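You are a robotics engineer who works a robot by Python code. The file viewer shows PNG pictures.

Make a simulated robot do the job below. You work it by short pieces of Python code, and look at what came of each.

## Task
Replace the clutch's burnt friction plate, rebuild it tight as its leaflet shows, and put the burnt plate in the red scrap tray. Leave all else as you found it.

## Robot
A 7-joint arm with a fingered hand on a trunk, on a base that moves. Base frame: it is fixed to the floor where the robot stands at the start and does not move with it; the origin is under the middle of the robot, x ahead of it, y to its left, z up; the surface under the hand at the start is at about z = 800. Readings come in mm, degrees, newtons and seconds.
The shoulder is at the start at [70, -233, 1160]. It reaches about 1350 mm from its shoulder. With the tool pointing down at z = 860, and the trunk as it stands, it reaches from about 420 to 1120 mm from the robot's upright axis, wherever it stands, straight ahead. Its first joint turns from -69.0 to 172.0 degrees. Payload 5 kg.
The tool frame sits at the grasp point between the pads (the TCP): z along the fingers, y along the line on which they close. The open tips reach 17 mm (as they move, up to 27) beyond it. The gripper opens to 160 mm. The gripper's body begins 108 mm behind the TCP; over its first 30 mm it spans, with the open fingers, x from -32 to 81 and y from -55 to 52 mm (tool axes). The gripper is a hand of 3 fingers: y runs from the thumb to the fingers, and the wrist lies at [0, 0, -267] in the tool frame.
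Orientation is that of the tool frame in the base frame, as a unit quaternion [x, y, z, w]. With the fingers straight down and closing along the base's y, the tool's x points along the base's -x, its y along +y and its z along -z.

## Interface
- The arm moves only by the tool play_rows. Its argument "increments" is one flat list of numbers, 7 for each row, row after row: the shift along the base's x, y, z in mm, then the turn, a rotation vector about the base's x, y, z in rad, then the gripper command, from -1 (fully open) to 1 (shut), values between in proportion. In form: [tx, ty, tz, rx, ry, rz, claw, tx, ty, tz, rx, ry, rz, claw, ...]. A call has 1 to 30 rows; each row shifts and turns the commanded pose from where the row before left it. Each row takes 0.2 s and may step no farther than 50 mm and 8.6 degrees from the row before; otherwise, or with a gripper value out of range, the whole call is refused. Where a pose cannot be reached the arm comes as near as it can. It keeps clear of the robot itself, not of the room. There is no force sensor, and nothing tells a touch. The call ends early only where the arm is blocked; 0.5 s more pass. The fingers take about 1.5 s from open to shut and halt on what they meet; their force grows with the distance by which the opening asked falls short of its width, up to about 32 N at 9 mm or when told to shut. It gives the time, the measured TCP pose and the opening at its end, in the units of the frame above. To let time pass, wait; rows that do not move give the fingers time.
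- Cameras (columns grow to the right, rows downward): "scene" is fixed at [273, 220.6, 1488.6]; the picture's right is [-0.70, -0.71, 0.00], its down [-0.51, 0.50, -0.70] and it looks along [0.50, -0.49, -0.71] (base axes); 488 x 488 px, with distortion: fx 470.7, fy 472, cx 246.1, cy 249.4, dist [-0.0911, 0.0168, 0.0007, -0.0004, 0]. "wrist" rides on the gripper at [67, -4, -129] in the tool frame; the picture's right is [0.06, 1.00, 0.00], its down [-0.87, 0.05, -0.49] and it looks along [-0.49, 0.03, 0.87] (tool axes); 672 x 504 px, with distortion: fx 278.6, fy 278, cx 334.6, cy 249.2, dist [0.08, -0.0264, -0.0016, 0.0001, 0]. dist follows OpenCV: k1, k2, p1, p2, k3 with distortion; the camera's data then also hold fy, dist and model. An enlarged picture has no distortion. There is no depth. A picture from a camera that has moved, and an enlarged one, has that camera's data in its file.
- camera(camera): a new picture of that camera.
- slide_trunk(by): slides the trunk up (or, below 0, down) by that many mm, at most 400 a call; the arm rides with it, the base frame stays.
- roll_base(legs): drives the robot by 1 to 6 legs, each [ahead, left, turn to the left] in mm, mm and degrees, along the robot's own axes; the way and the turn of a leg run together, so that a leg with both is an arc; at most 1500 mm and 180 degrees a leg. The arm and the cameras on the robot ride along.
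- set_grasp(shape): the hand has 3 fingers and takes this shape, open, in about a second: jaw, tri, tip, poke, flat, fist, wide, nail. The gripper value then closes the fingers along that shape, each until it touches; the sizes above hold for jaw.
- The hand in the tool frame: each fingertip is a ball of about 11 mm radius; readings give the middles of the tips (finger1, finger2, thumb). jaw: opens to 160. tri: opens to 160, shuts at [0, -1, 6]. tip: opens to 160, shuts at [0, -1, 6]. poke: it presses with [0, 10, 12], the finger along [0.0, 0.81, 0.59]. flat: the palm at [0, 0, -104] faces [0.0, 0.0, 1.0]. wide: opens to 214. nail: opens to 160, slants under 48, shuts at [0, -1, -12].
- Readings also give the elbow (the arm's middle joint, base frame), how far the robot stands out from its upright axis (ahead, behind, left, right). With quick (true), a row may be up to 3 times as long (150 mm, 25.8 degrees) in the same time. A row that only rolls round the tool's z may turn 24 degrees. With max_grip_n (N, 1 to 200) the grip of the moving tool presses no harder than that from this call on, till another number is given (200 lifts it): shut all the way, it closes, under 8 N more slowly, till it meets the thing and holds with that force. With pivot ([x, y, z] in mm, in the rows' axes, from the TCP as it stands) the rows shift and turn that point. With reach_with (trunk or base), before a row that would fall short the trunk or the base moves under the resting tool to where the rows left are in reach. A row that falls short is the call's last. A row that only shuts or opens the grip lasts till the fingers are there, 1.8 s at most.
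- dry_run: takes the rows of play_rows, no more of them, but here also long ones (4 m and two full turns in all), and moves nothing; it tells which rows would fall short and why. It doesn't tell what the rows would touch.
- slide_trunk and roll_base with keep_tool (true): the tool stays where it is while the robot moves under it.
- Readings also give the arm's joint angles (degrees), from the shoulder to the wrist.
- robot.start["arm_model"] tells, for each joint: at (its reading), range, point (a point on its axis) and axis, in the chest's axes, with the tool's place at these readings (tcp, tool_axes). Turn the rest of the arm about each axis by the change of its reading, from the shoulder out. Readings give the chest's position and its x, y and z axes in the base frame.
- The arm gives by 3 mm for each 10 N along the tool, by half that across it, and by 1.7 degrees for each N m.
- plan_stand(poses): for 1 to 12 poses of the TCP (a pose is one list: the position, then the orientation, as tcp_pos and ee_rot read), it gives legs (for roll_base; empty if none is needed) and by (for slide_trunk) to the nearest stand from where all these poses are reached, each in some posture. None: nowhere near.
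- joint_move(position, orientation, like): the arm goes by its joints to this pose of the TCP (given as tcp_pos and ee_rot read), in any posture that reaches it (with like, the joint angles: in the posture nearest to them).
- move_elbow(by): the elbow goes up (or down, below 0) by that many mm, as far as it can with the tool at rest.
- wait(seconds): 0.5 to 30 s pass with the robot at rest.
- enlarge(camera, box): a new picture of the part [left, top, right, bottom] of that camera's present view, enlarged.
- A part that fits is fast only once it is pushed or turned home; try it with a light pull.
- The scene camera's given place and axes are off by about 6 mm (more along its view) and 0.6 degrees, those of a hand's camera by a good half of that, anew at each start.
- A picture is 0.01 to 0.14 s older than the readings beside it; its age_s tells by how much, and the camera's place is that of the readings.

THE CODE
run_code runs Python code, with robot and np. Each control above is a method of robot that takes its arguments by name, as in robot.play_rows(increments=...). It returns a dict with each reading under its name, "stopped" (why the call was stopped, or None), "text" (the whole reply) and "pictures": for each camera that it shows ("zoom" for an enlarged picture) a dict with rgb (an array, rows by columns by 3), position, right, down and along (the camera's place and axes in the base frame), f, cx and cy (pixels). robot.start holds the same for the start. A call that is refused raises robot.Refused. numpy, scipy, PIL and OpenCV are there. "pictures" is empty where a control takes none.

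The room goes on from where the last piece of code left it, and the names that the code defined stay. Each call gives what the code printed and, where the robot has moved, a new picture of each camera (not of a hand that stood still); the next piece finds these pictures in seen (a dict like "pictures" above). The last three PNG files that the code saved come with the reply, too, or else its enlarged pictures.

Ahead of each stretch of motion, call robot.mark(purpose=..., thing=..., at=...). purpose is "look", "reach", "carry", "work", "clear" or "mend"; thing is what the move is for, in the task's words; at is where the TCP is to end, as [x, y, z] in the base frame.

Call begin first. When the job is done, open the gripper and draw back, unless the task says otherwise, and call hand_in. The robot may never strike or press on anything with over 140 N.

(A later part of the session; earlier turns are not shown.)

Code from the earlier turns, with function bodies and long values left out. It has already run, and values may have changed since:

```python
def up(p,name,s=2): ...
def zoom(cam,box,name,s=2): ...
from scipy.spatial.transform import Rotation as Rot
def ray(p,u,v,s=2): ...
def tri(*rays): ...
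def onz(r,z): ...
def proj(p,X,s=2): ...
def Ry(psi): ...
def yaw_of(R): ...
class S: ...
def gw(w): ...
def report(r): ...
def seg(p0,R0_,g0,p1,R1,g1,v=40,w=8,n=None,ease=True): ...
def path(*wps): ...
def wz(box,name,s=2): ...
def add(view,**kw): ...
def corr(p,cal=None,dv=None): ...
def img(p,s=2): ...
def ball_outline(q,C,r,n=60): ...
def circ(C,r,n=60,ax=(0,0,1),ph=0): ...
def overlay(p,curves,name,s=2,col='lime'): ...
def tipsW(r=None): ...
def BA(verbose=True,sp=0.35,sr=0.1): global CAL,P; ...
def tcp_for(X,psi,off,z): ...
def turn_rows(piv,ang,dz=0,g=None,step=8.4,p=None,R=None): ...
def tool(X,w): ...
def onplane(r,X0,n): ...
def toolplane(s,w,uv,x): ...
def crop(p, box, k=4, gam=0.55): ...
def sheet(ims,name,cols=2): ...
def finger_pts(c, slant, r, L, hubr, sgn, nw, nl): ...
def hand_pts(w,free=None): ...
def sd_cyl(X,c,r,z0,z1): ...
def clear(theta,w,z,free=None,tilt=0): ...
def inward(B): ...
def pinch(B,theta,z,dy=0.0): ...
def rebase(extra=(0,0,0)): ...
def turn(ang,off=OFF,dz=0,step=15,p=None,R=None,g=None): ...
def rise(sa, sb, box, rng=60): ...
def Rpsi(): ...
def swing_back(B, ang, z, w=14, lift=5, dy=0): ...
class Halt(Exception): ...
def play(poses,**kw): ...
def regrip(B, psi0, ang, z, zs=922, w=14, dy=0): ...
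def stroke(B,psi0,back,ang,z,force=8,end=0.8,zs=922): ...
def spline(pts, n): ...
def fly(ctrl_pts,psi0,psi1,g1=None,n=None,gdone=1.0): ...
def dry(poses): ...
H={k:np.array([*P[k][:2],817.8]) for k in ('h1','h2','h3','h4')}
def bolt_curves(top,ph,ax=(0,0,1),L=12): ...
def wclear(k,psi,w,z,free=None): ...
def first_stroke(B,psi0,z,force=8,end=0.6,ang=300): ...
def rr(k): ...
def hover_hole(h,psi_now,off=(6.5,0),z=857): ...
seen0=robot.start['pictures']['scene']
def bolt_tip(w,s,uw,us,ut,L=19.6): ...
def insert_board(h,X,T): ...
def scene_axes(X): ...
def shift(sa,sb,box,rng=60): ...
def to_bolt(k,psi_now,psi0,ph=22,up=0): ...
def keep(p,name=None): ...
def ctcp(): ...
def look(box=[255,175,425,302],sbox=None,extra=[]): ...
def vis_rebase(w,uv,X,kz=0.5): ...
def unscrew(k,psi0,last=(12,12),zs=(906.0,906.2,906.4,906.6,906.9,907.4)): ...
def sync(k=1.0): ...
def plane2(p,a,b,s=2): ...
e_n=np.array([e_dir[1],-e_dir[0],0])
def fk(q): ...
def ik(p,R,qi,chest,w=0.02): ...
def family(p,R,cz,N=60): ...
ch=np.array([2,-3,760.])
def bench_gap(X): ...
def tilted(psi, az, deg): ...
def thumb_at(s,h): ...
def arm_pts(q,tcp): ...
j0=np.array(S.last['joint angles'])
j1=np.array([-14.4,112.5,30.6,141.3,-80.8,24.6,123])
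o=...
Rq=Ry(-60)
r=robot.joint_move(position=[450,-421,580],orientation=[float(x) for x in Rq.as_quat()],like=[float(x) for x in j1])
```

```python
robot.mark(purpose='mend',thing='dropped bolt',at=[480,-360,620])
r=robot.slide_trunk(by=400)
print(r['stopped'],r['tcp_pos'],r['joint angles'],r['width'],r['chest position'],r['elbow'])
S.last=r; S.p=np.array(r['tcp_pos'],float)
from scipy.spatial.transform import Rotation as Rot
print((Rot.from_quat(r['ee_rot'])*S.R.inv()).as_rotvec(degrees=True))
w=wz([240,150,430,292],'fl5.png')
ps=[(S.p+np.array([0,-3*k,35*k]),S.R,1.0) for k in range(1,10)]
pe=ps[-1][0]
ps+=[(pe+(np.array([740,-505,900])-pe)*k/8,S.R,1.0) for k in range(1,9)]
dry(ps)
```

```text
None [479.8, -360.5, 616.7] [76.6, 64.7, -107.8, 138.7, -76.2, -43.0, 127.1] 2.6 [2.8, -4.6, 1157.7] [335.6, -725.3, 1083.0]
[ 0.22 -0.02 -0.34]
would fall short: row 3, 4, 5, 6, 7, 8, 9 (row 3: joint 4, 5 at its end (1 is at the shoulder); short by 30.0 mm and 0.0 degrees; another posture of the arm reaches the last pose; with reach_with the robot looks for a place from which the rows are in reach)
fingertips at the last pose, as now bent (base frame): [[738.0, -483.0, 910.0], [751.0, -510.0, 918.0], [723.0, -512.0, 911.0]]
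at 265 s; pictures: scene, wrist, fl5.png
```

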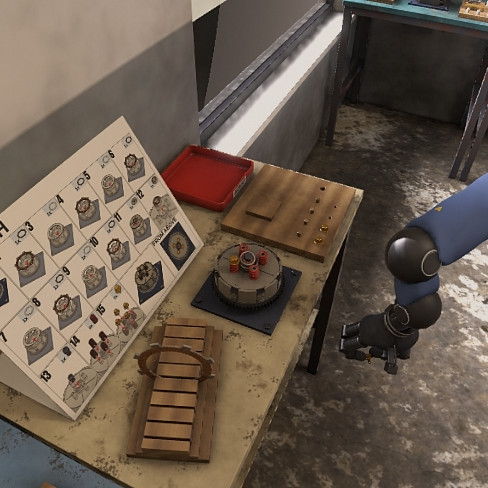

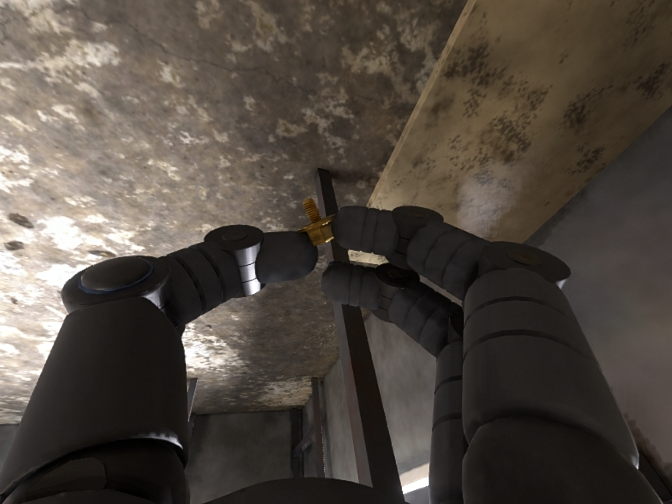

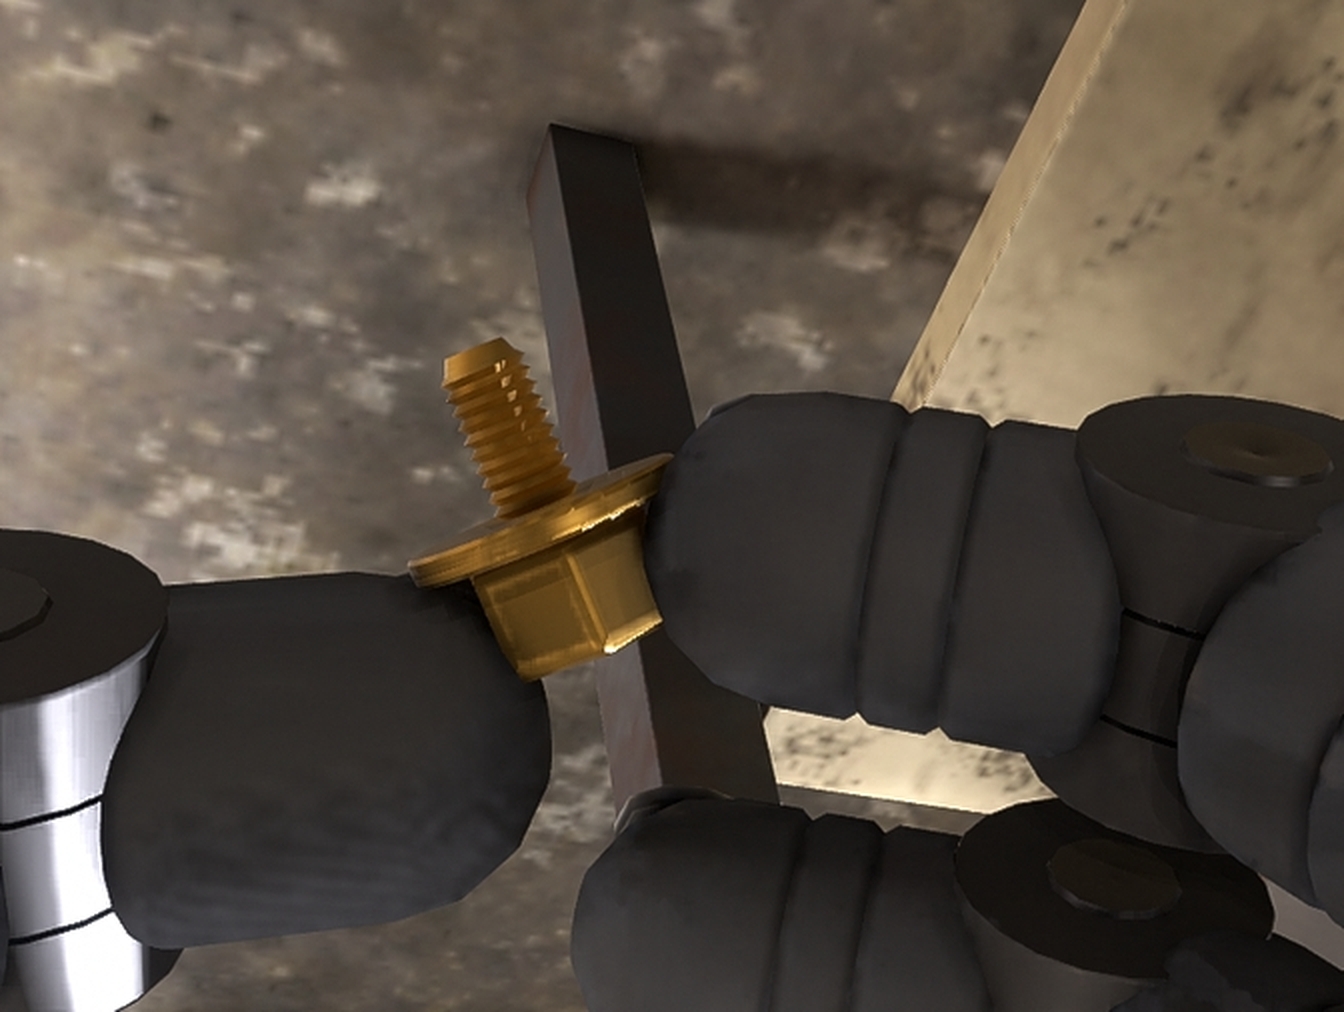

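```python
def bez(cps,n,ease=True):
    cps=[np.array(c,float) for c in cps]; out=[]
    for i in range(1,n+1):
        t=i/n
        if ease: t=t*t*(3-2*t)*0.6+0.4*t
        q=cps
        while len(q)>1: q=[(1-t)*a+t*b for a,b in zip(q[:-1],q[1:])]
        out.append(q[0])
    return out
for mid in [(570,-580),(590,-640)]:
  for lean in [17,5]:
    pts=bez([S.p,(mid[0],mid[1],660),(mid[0],mid[1],800),(mid[0],mid[1],980),(640,-560,960),(745,-510,880)],22)
    ps=[]
    for i,p in enumerate(pts):
        t=(i+1)/len(pts)
        L=17+(lean-17)*min(1,t*3) if t<0.6 else lean+(28-lean)*(t-0.6)/0.4
        ps.append((p,tilted(-54,155.6,L),1.0))
    print(mid,lean,max(np.linalg.norm(np.diff([S.p]+pts,axis=0),axis=1)))
    print([(round(p@e_n),round(p[2])) for p in pts])
    dry(ps)
```

```text
(570, -580) 17 35.01299013317049
[(319, 622), (319, 630), (320, 642), (321, 658), (322, 678), (323, 703), (324, 731), (326, 762), (329, 794), (334, 826), (341, 856), (349, 882), (361, 903), (374, 918), (390, 926), (408, 928), (427, 925), (447, 918), (466, 909), (484, 898), (500, 888), (512, 880)]
every row is in reach
fingertips at the last pose, as now bent (base frame): [[741.0, -488.0, 888.0], [753.0, -513.0, 900.0], [727.0, -516.0, 890.0]]
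(570, -580) 5 35.01299013317049
[(319, 622), (319, 630), (320, 642), (321, 658), (322, 678), (323, 703), (324, 731), (326, 762), (329, 794), (334, 826), (341, 856), (349, 882), (361, 903), (374, 918), (390, 926), (408, 928), (427, 925), (447, 918), (466, 909), (484, 898), (500, 888), (512, 880)]
every row is in reach
fingertips at the last pose, as now bent (base frame): [[741.0, -488.0, 888.0], [753.0, -513.0, 900.0], [727.0, -516.0, 890.0]]
(590, -640) 17 41.72917802153049
[(319, 622), (319, 630), (319, 642), (320, 658), (320, 678), (321, 703), (322, 731), (324, 762), (327, 794), (332, 826), (338, 856), (347, 882), (359, 903), (373, 918), (389, 926), (407, 928), (427, 925), (446, 918), (466, 909), (484, 898), (500, 888), (512, 880)]
every row is in reach
fingertips at the last pose, as now bent (base frame): [[741.0, -488.0, 888.0], [753.0, -513.0, 900.0], [727.0, -516.0, 890.0]]
(590, -640) 5 41.72917802153049
[(319, 622), (319, 630), (319, 642), (320, 658), (320, 678), (321, 703), (322, 731), (324, 762), (327, 794), (332, 826), (338, 856), (347, 882), (359, 903), (373, 918), (389, 926), (407, 928), (427, 925), (446, 918), (466, 909), (484, 898), (500, 888), (512, 880)]
every row is in reach
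fingertips at the last pose, as now bent (base frame): [[741.0, -488.0, 888.0], [753.0, -513.0, 900.0], [727.0, -516.0, 890.0]]
at 265 s; pictures: scene, wrist
```

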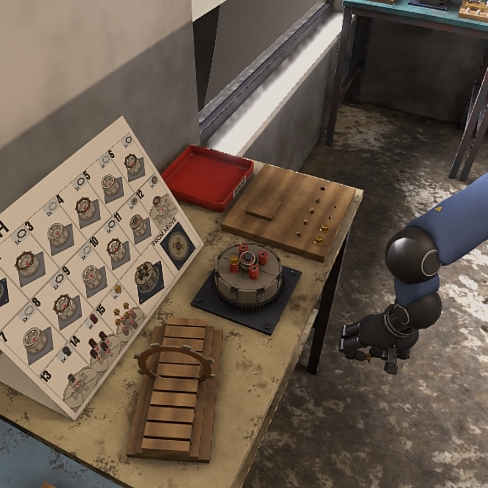

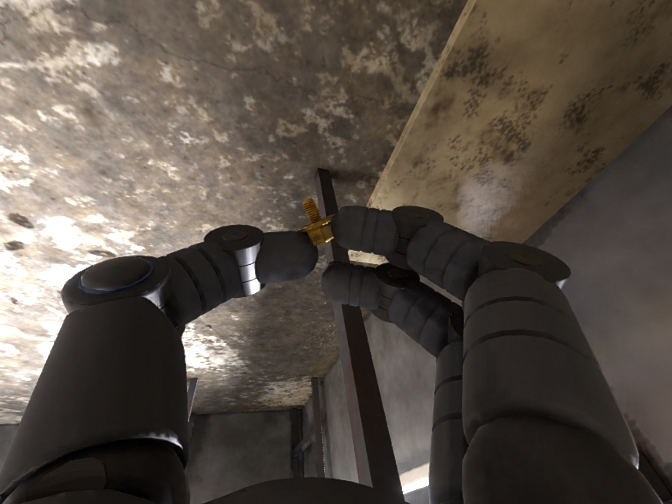

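```python
sc=seen['scene']
print(type(seen0), [k for k in sc.keys()])
z=zoom('scene',[150,130,400,380],'sb.png')
for uv in [(363,190),(300,340),(250,465)]:
    # convert to the zoom
    k=z['rgb'].shape[1]/250*2
    X=onz(ray(z,(uv[0]-150)*k,(uv[1]-130)*k),800); print(np.round(X),round(X@e_n))
# bolt in tool
w=wz([240,150,430,292],'fl5.png')
def rt(u,v):
    o,d=ray(w,u,v); return tool(o,w),tool(o+d,w)-tool(o,w)
o,d1=rt(408,572); _,d2=rt(676,457)
ang=np.arccos(d1@d2); dist=9.4/np.tan(ang/2); Fc=o+dist*(d1+d2)/np.linalg.norm(d1+d2); print('flange centre',Fc,dist)
_,dt=rt(473,349)
# points on the tip ray at 11.8 from the flange centre
b=(Fc-o)@dt; c=np.linalg.norm(Fc-o)**2-11.8**2; disc=b*b-c; print(disc)
for s in (b-np.sqrt(max(disc,0)),b+np.sqrt(max(disc,0))):
    T=o+s*dt; print('tip',T,(T-Fc)/np.linalg.norm(T-Fc))
```

```text
<class 'dict'> ['position', 'right', 'down', 'along', 'f', 'cx', 'cy', 'fy', 'dist', 'model', 'age_s', 'rgb']
[ 705. -594.  800.] 444
[ 533. -167.  800.] 437
[445.  44. 800.] 431
flange centre [ 13.95  -8.77 -11.46] 129.14979346934805
10.830055155420268
tip [ 24.81 -13.38 -11.47] [ 0.92 -0.39 -0.  ]
tip [ 22.61 -13.88  -5.28] [ 0.73 -0.43  0.52]
at 265 s; pictures: sb.png, fl5.png
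```

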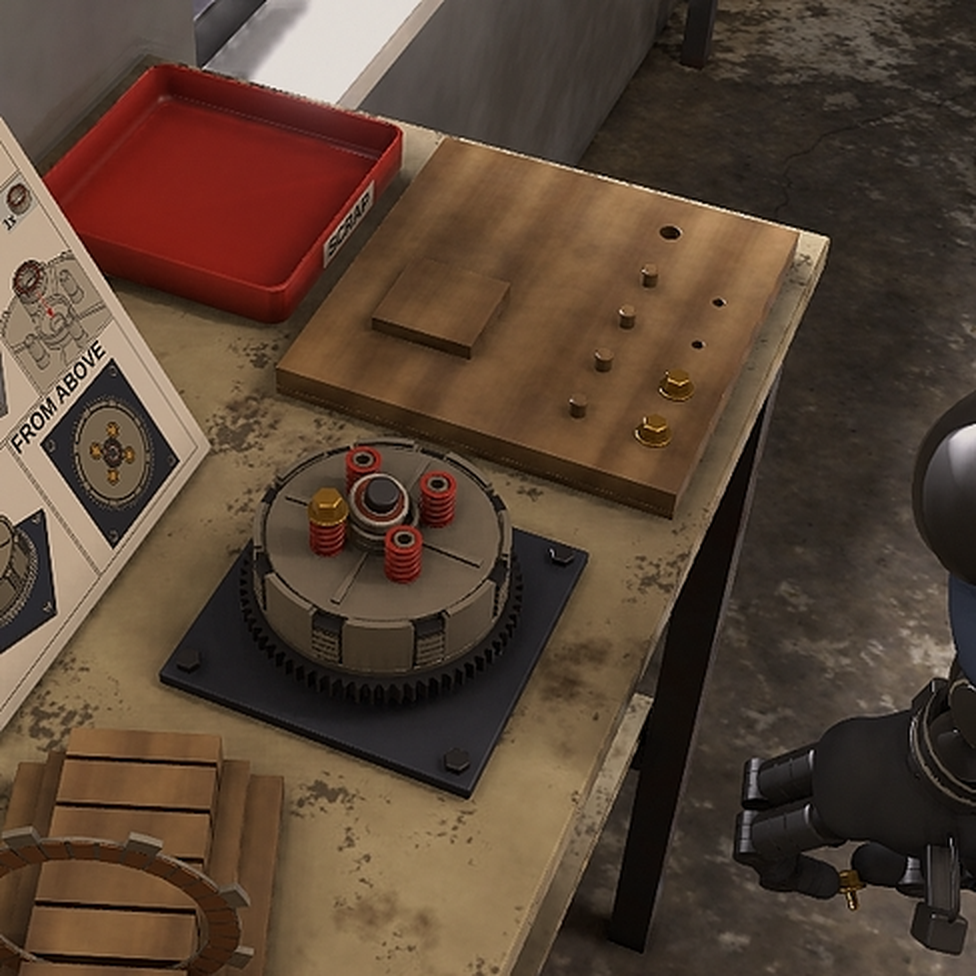

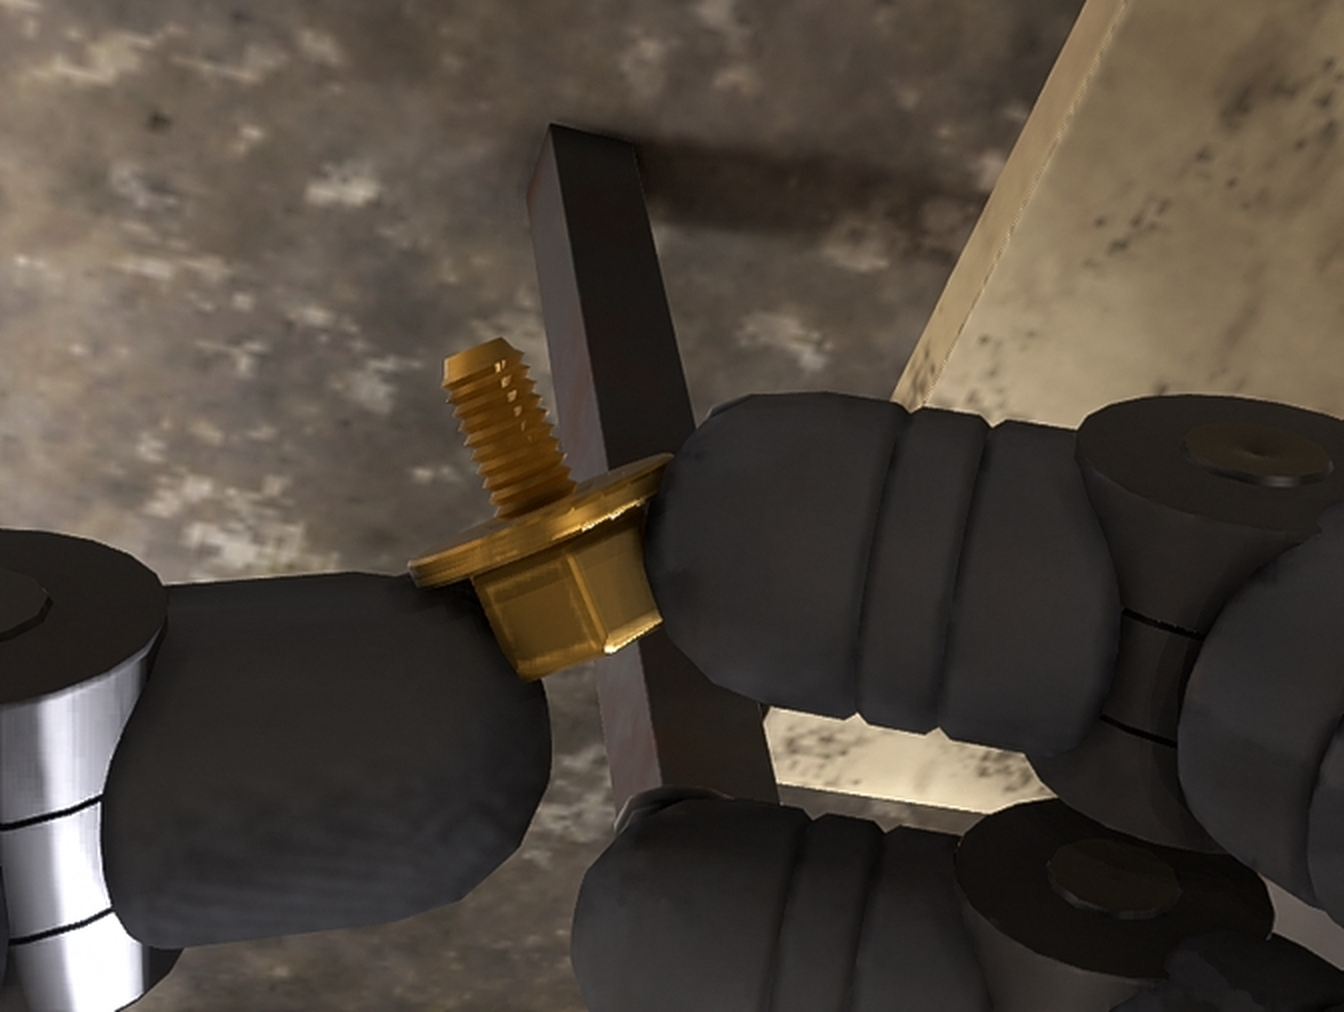

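```python
print(H)
Hb=np.array([757.9,-516.4,817.8])
Tt=np.array([24.2,-13.7,-8.6]); At=np.array([0.87,-0.42,0.24]); At/=np.linalg.norm(At)
Rend=tilted(-54,152,40)
a=Rend.apply(At); print('axis',a,np.degrees(np.arcsin(-a[2])),np.degrees(np.arctan2(a[1],a[0])))
u=np.array([a[0],a[1],0]); u/=np.linalg.norm(u)
tipgoal=Hb+2.0*u+np.array([0,0,14])
pend=tipgoal-Rend.apply(Tt); print(pend)
for nm,pt in dict(f1=(14.5,12,-11),th=(0,-15,-13),f2=(-15,8,-12),cam=(90,-4,-129),thk=(15,-85,-60),thk2=(15,-60,-20)).items():
    print(nm,np.round(pend+Rend.apply(pt)-[0,0,14],1))
pts=bez([S.p,(570,-580,660),(570,-580,800),(570,-580,980),(660,-570,950),pend+np.array([0,0,40]),pend],24)
ps=[]
from scipy.spatial.transform import Slerp
sl=Slerp([0,1],Rot.concatenate([S.R,Rend]))
for i,p in enumerate(pts):
    t=(i+1)/len(pts); s=np.clip((t-0.55)/0.4,0,1); s=s*s*(3-2*s)
    ps.append((p,sl(s),1.0))
print([(round(p@e_n),round(p[2])) for p in pts])
dry(ps)
```

```text
{'h1': array([ 654.36, -373.47,  817.8 ]), 'h2': array([ 668.97, -411.11,  817.8 ]), 'h3': array([ 683.47, -448.59,  817.8 ]), 'h4': array([ 697.75, -486.09,  817.8 ])}
axis [-0.52  0.28 -0.81] 53.950951165639566 151.61957996311435
[ 780.6  -526.52  843.05]
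f1 [ 777.1 -505.3  832.5]
th [ 762.4 -532.1  834.8]
f2 [ 785.6 -528.5  849.2]
cam [ 668.3 -426.2  874.8]
thk [ 679.4 -551.8  842.4]
thk2 [ 720.1 -548.   818.8]
[(319, 622), (320, 631), (320, 644), (321, 662), (322, 684), (324, 710), (326, 740), (329, 772), (335, 804), (343, 835), (354, 862), (368, 884), (385, 900), (404, 909), (425, 912), (448, 910), (469, 903), (489, 894), (506, 883), (520, 873), (530, 863), (536, 855), (539, 848), (539, 843)]
every row is in reach
fingertips at the last pose, as now bent (base frame): [[777.0, -504.0, 848.0], [785.0, -527.0, 865.0], [761.0, -531.0, 850.0]]
at 265 s; pictures: scene, wrist
```

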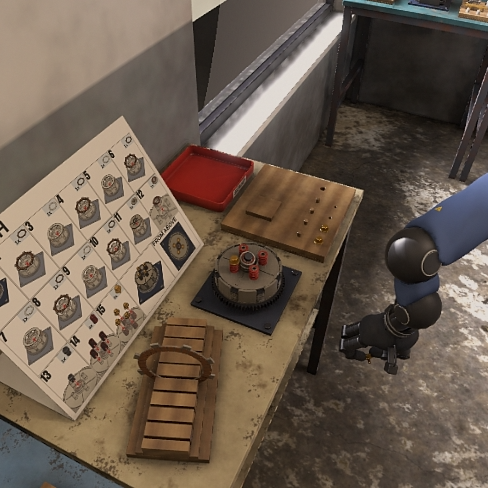

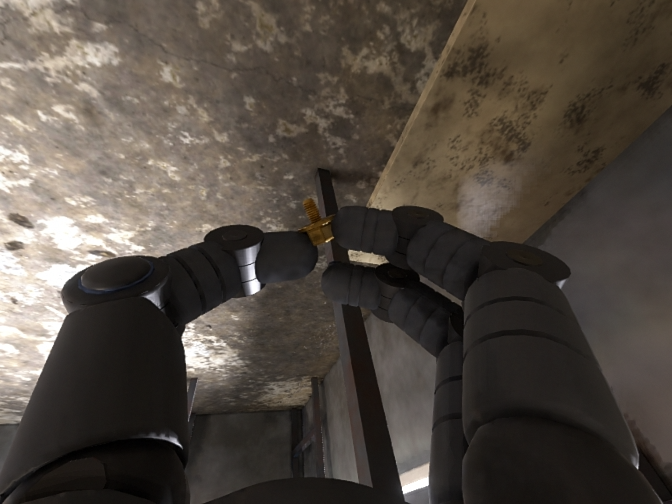

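```python
wf=wz([0,100,400,400],'fl6.png')
k=wf['rgb'].shape[1]*2/400
def tp(u,v,x):
    o,d=ray(wf,(u-0)*k,(v-100)*k); o2=tool(o,wf); d2=tool(o+d,wf)-o2
    return o2+d2*(x-o2[0])/d2[0]
for nm,uv,x in [('dip',(234,236),13),('dipL',(203,238),13),('dipR',(263,236),13),('pip',(116,276),15),('pipL',(63,297),15),('pipR',(168,275),15)]:
    print(nm,np.round(tp(*uv,x),1))
```

```text
dip [ 13.  -38.5 -27. ]
dipL [ 13.  -49.6 -30.1]
dipR [ 13.  -27.2 -25.6]
pip [ 15.  -63.1 -60.1]
pipL [ 15.  -70.2 -70.3]
pipR [ 15.  -49.  -58.3]
at 265 s; pictures: fl6.png
```

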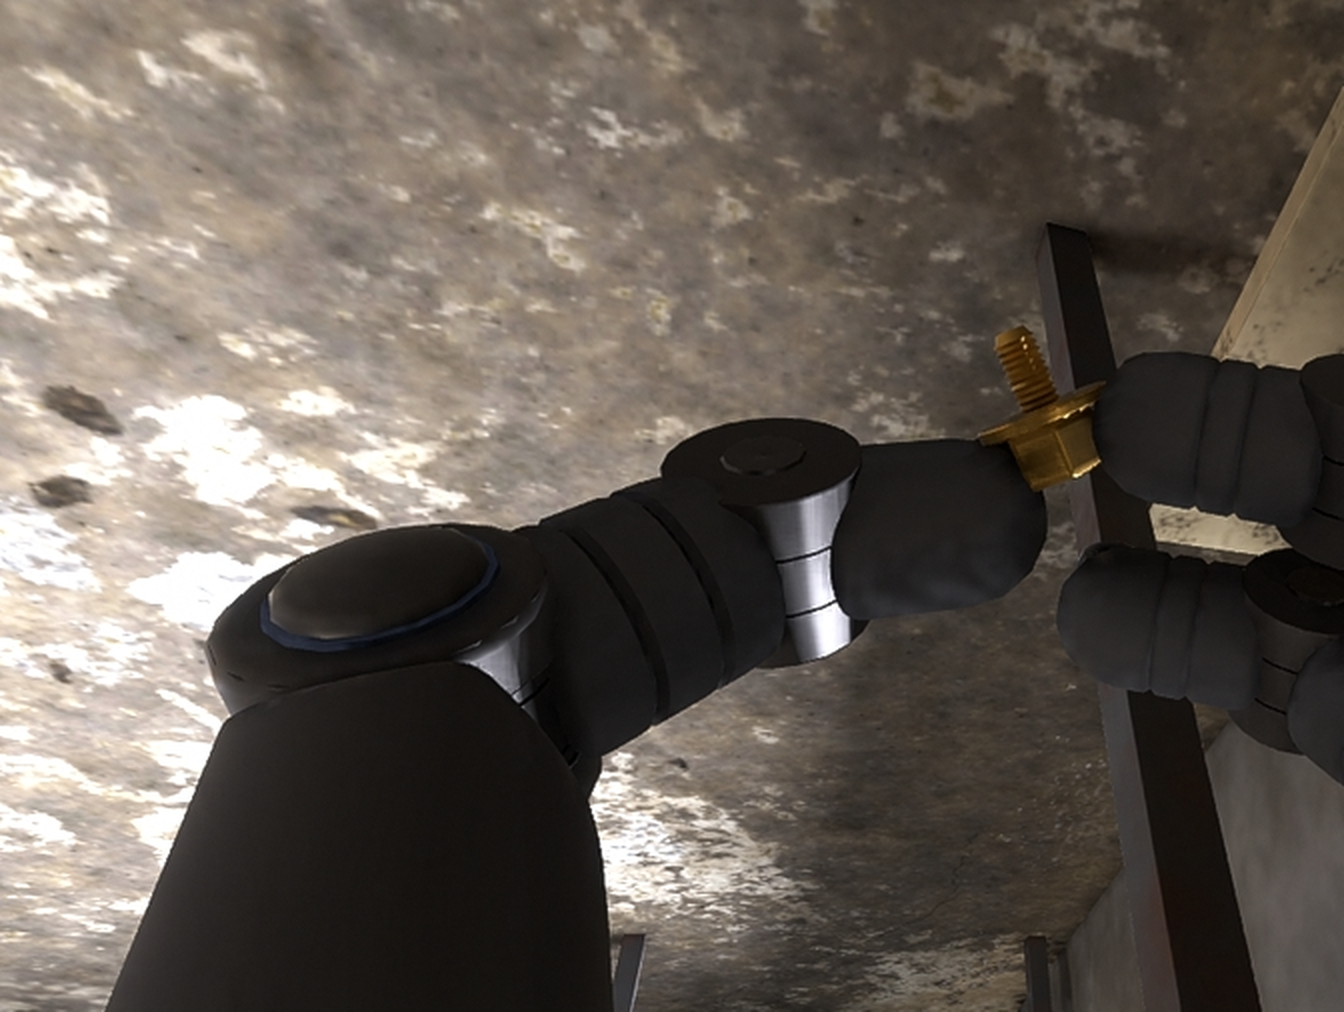

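```python
robot.mark(purpose='mend',thing='dropped bolt',at=[float(x) for x in np.round(pend,1)])
r=play(ps)
w=wz([240,130,430,272],'fl7.png')
z=zoom('scene',[285,150,365,230],'sb.png')
print(ctcp(),S.p)
```

```text
t 272.0 tcp [779.9, -525.2, 844.3] err [-0.7   1.32  1.25] rot err [-0.01 -0.28 -0.34] w 2.2 stop None
   tips [[14.7, 12.1, -10.9], [-14.7, 8.8, -12.0], [-0.5, -15.4, -12.6]] j [114.7, 66.2, -124.1, 118.5, -66.1, -36.3, 101.3]
cam tcp [ 779.5  -526.6   844.76] err [-1.09 -0.08  1.7 ]
[ 779.5  -526.6   844.76] [ 780.6  -526.52  843.05]
at 272 s; pictures: scene, wrist, fl7.png, sb.png
```

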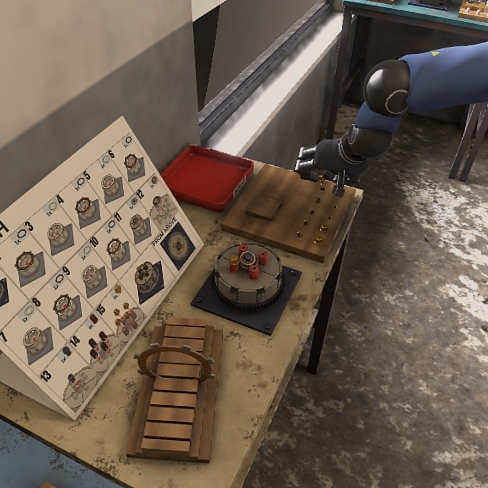

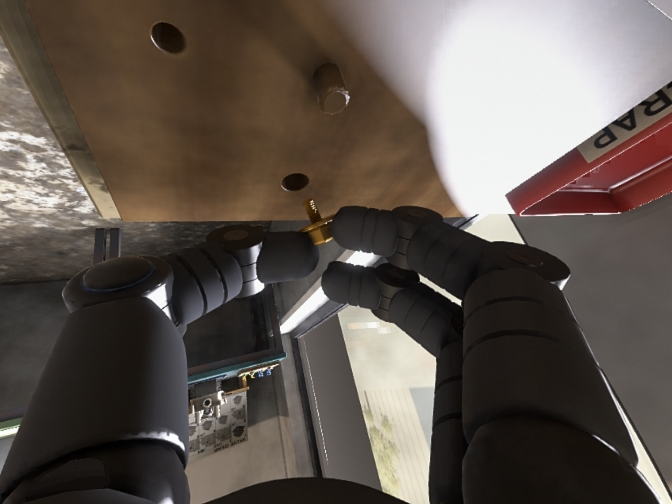

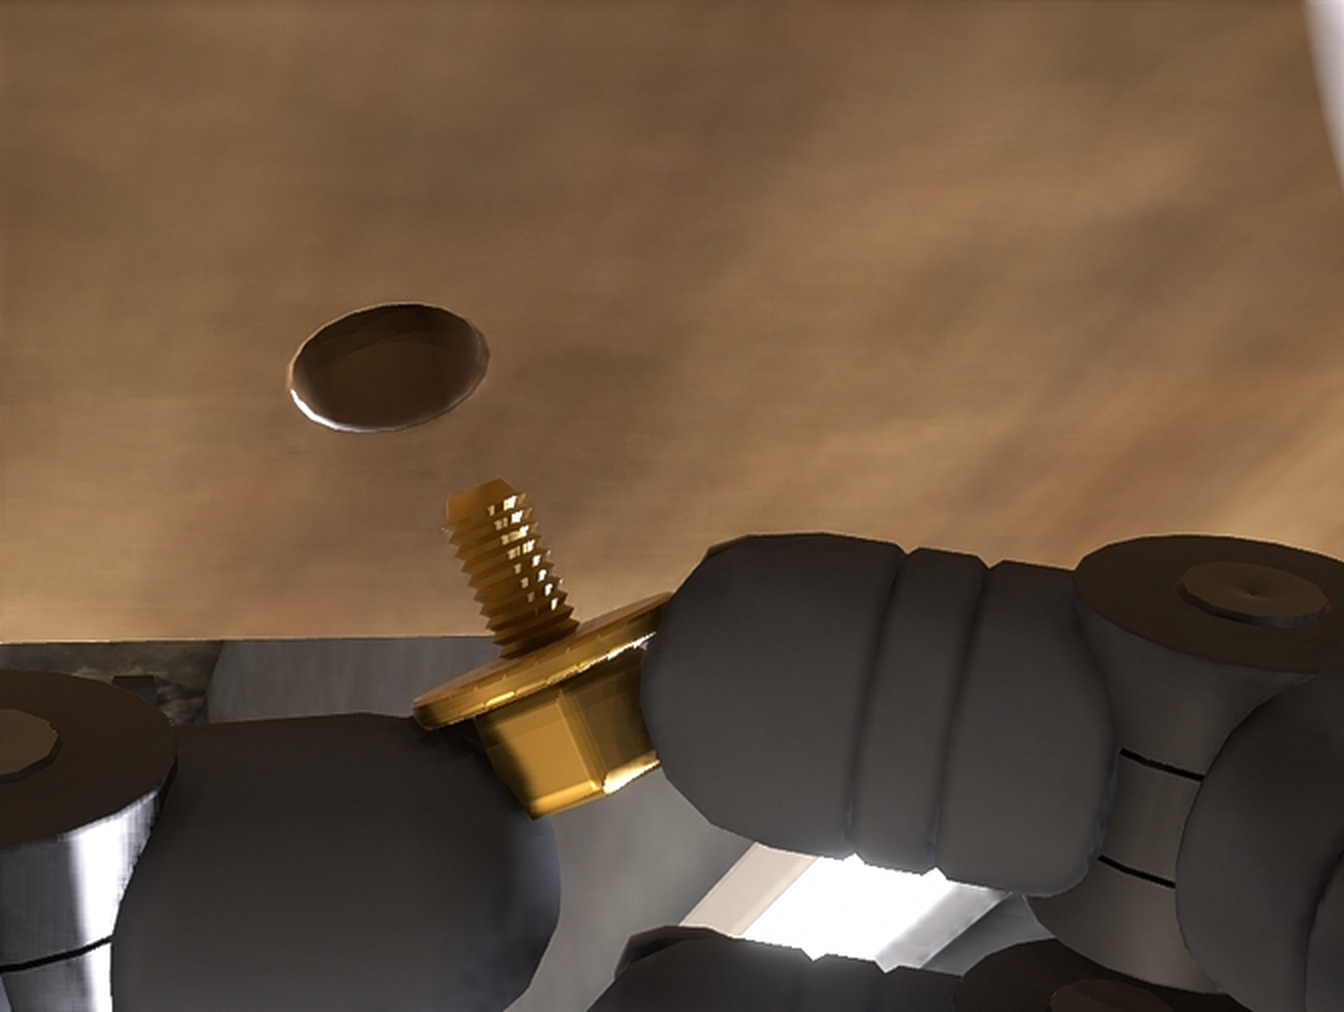

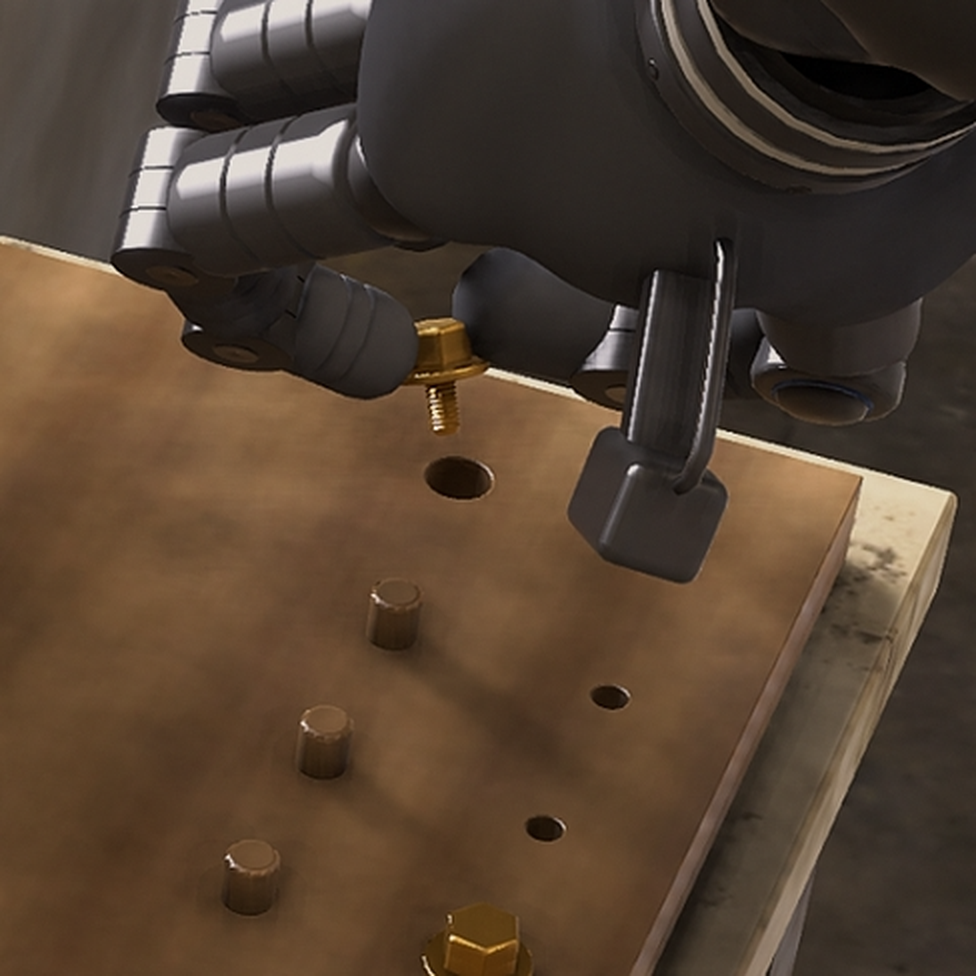

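```python
Tt_=tri(ray(w,473,489),ray(z,444,431)); Hh=tri(ray(w,388,367),ray(z,459,478)); Fl=tri(ray(w,545,662),ray(z,444,371))
print(Tt_,Hh,Fl)
print(onz(ray(w,388,367),817.8),onz(ray(z,459,478),817.8))
g=lambda x: np.array(x[0]) if isinstance(x,tuple) else np.array(x)
print('tip-hole',g(Tt_)-g(Hh),'axis',(g(Tt_)-g(Fl)),np.linalg.norm(g(Tt_)-g(Fl)))
```

```text
(array([ 792.6 , -547.34,  795.71]), [5.61, 5.61]) (array([ 802.29, -566.59,  766.36]), [3.95, 3.95]) (array([ 780.7 , -530.51,  825.87]), [6.72, 6.72])
[ 758.03 -523.06  817.8 ] [ 761.26 -505.5   817.8 ]
tip-hole [-9.69 19.25 29.35] axis [ 11.9  -16.82 -30.16] 36.5252433182808
at 272 s; pictures: none, as the robot has not moved
```

```python
w2=wz([120,0,420,225],'fl8.png')
```

```text
at 272 s; pictures: fl8.png
```

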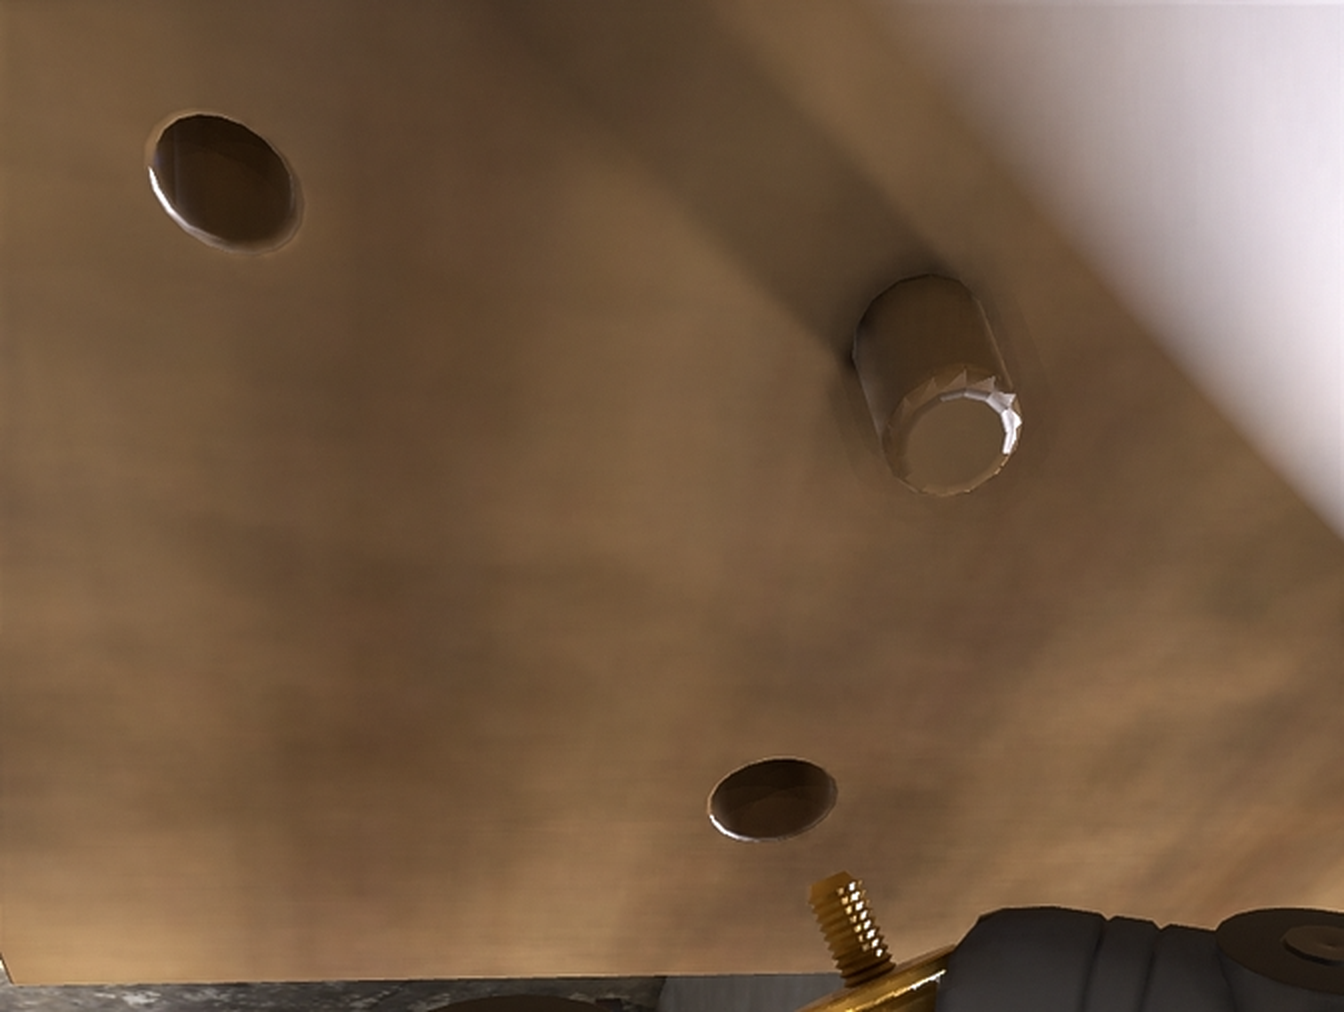

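```python
def tri_pts(w,pairs):
    A=np.zeros((3,3));b=np.zeros(3)
    for uv,X in pairs:
        o,d=ray(w,*uv); M=np.eye(3)-np.outer(d,d); A+=M; b+=M@np.array(X)
    c=np.linalg.solve(A,b); o,_=ray(w,0,0)
    res=[np.round(np.linalg.norm(np.cross(np.array(X)-c,ray(w,*uv)[1])),2) for uv,X in pairs]
    return c-o,res
prs=[((222,183),(697.75,-486.09,817.8)),((772,800),(757.9,-516.4,817.8)),((954,441),(737.9,-471.4,827.0))]
dv,res=tri_pts(w2,prs); print(dv,res)
print(tri_pts(w2,[prs[0],prs[2]]))
o,d=ray(w,473,489)
for dist in [126,129,132]:
    print(dist,o+dv+d*dist-Hb)
# flange distance
o,d1=ray(w,415,712); _,d2=ray(w,680,596)
print(9.4/np.tan(np.arccos(d1@d2)/2))
print(S.p+S.R.apply(Tt)-Hb, np.linalg.norm(Tt-tool(o,w)))
```

```text
[ 4.01  2.78 -4.33] [np.float64(0.17), np.float64(0.1), np.float64(0.15)]
(array([ 4.03,  2.83, -4.27]), [np.float64(0.15), np.float64(0.15)])
126 [ 0.    4.97 12.86]
129 [ 1.83  3.25 11.23]
132 [3.67 1.53 9.59]
130.0809324520623
[-1.76  0.95 14.  ] 128.28149710694836
at 272 s; pictures: none, as the robot has not moved
```

```python
p0=S.p.copy(); d=np.array([-3.3,-2.4,-12.8])
robot.mark(purpose='mend',thing='dropped bolt',at=[float(x) for x in np.round(p0+d,1)])
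r=play([(p0+d*np.array([a,a,b]),S.R,1.0) for a,b in [(0.6,0.25),(1,0.6),(1,0.87),(1,1)]])
w=wz([240,130,430,272],'fl7.png')
z=zoom('scene',[295,160,355,220],'sb.png')
```

```text
t 273.2 tcp [776.6, -526.3, 831.0] err [-0.7   2.62  0.75] rot err [-0.06 -0.14 -0.38] w 2.2 stop None
   tips [[14.7, 12.1, -10.9], [-14.7, 8.8, -12.0], [-0.5, -15.4, -12.6]] j [110.9, 67.2, -120.6, 118.3, -66.5, -37.6, 100.4]
at 273 s; pictures: scene, wrist, fl7.png, sb.png
```

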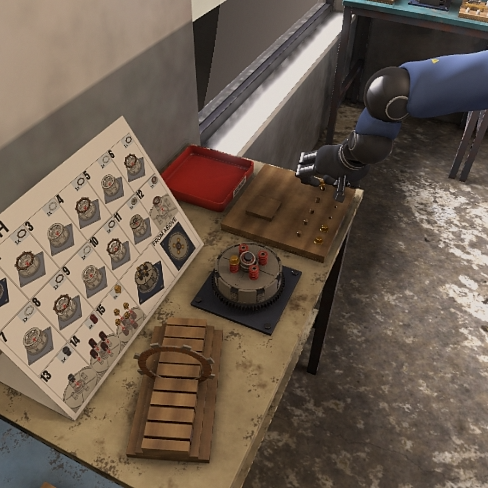

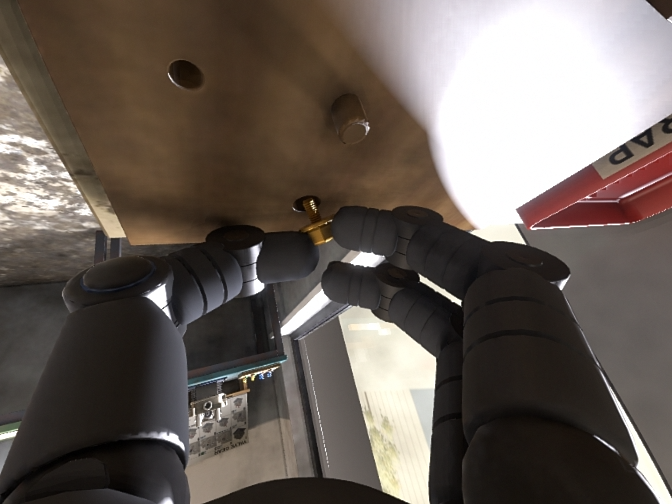

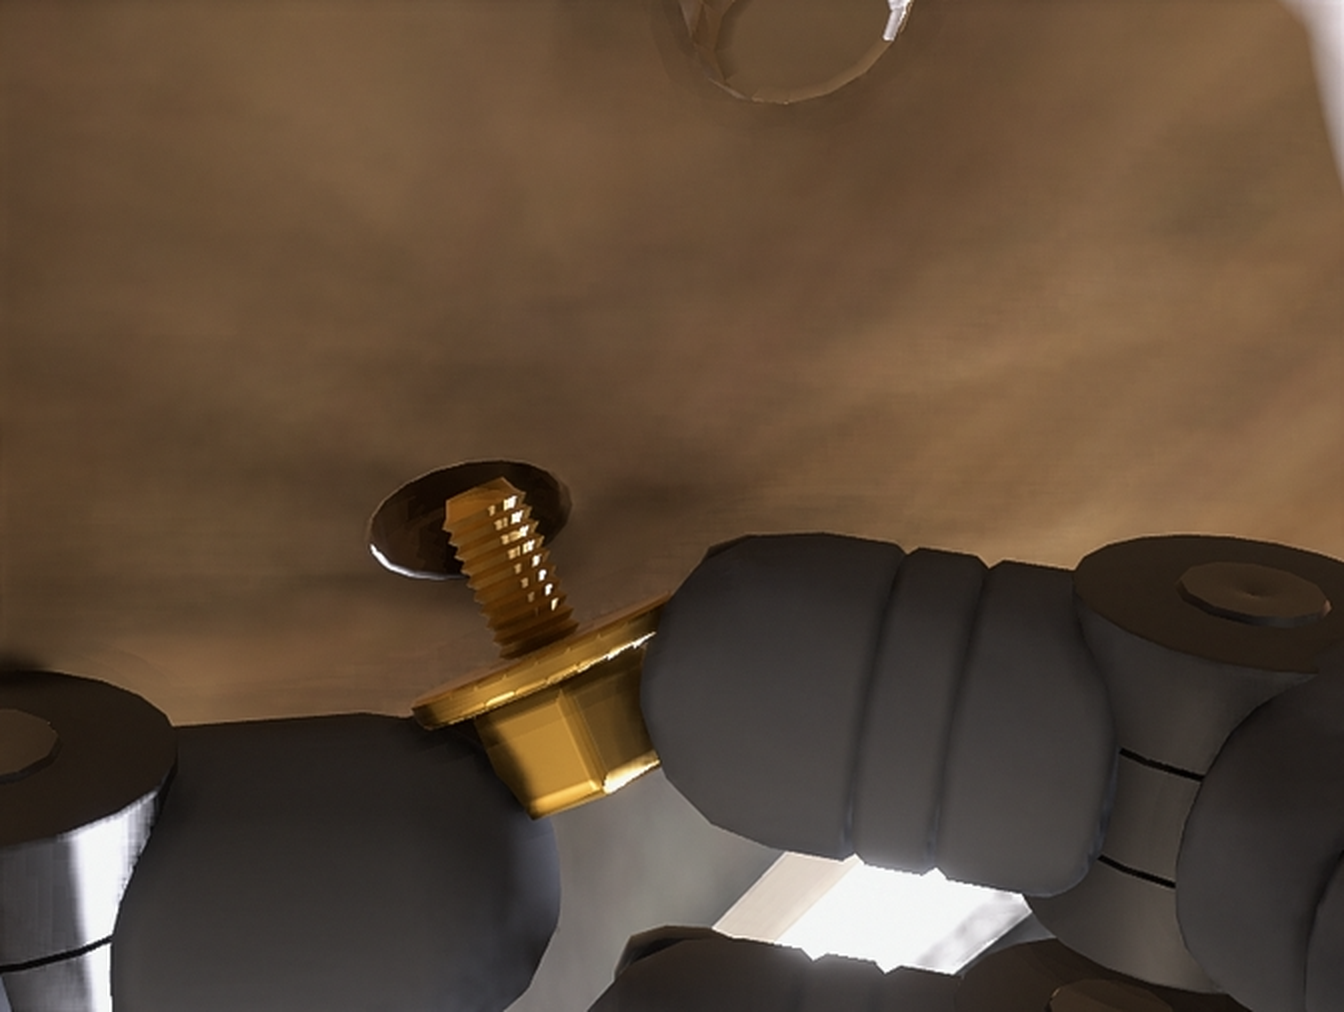

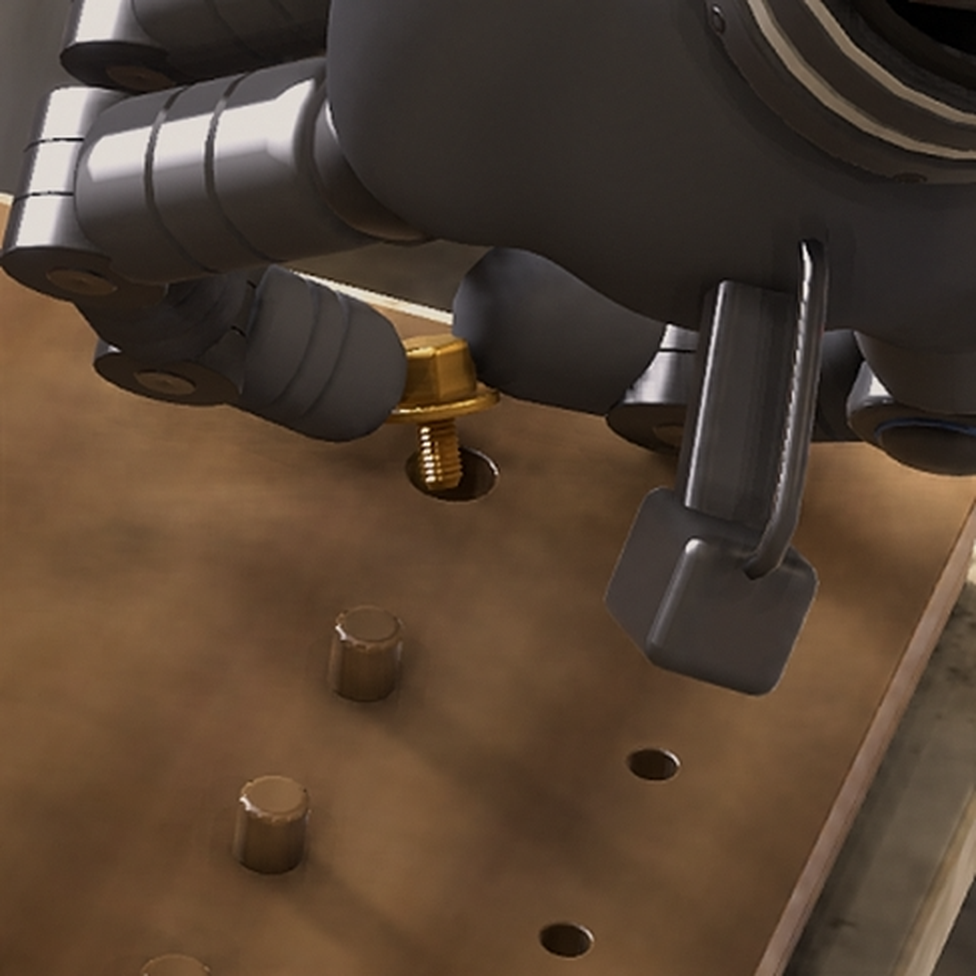

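```python
p0=S.p.copy(); p1_=p0+np.array([-1.3,-1.3,-1.0])
robot.mark(purpose='mend',thing='dropped bolt',at=[float(x) for x in np.round(p1_,1)])
r=play([(p1_,S.R,1.0),(p1_,S.R,1.0),(p1_,S.R,gw(18)),(p1_,S.R,gw(18))])
w=wz([240,130,430,272],'fl7.png')
z=zoom('scene',[295,160,355,220],'sb.png')
```

```text
t 274.8 tcp [777.1, -528.0, 831.4] err [1.1  2.22 2.15] rot err [-0.01 -0.28 -0.34] w 18.1 stop None
   tips [[15.5, 18.7, -11.7], [-14.9, 19.2, -12.1], [0.2, -22.1, -14.0]] j [110.9, 67.4, -120.6, 118.4, -66.3, -37.7, 100.1]
at 275 s; pictures: scene, wrist, fl7.png, sb.png
```

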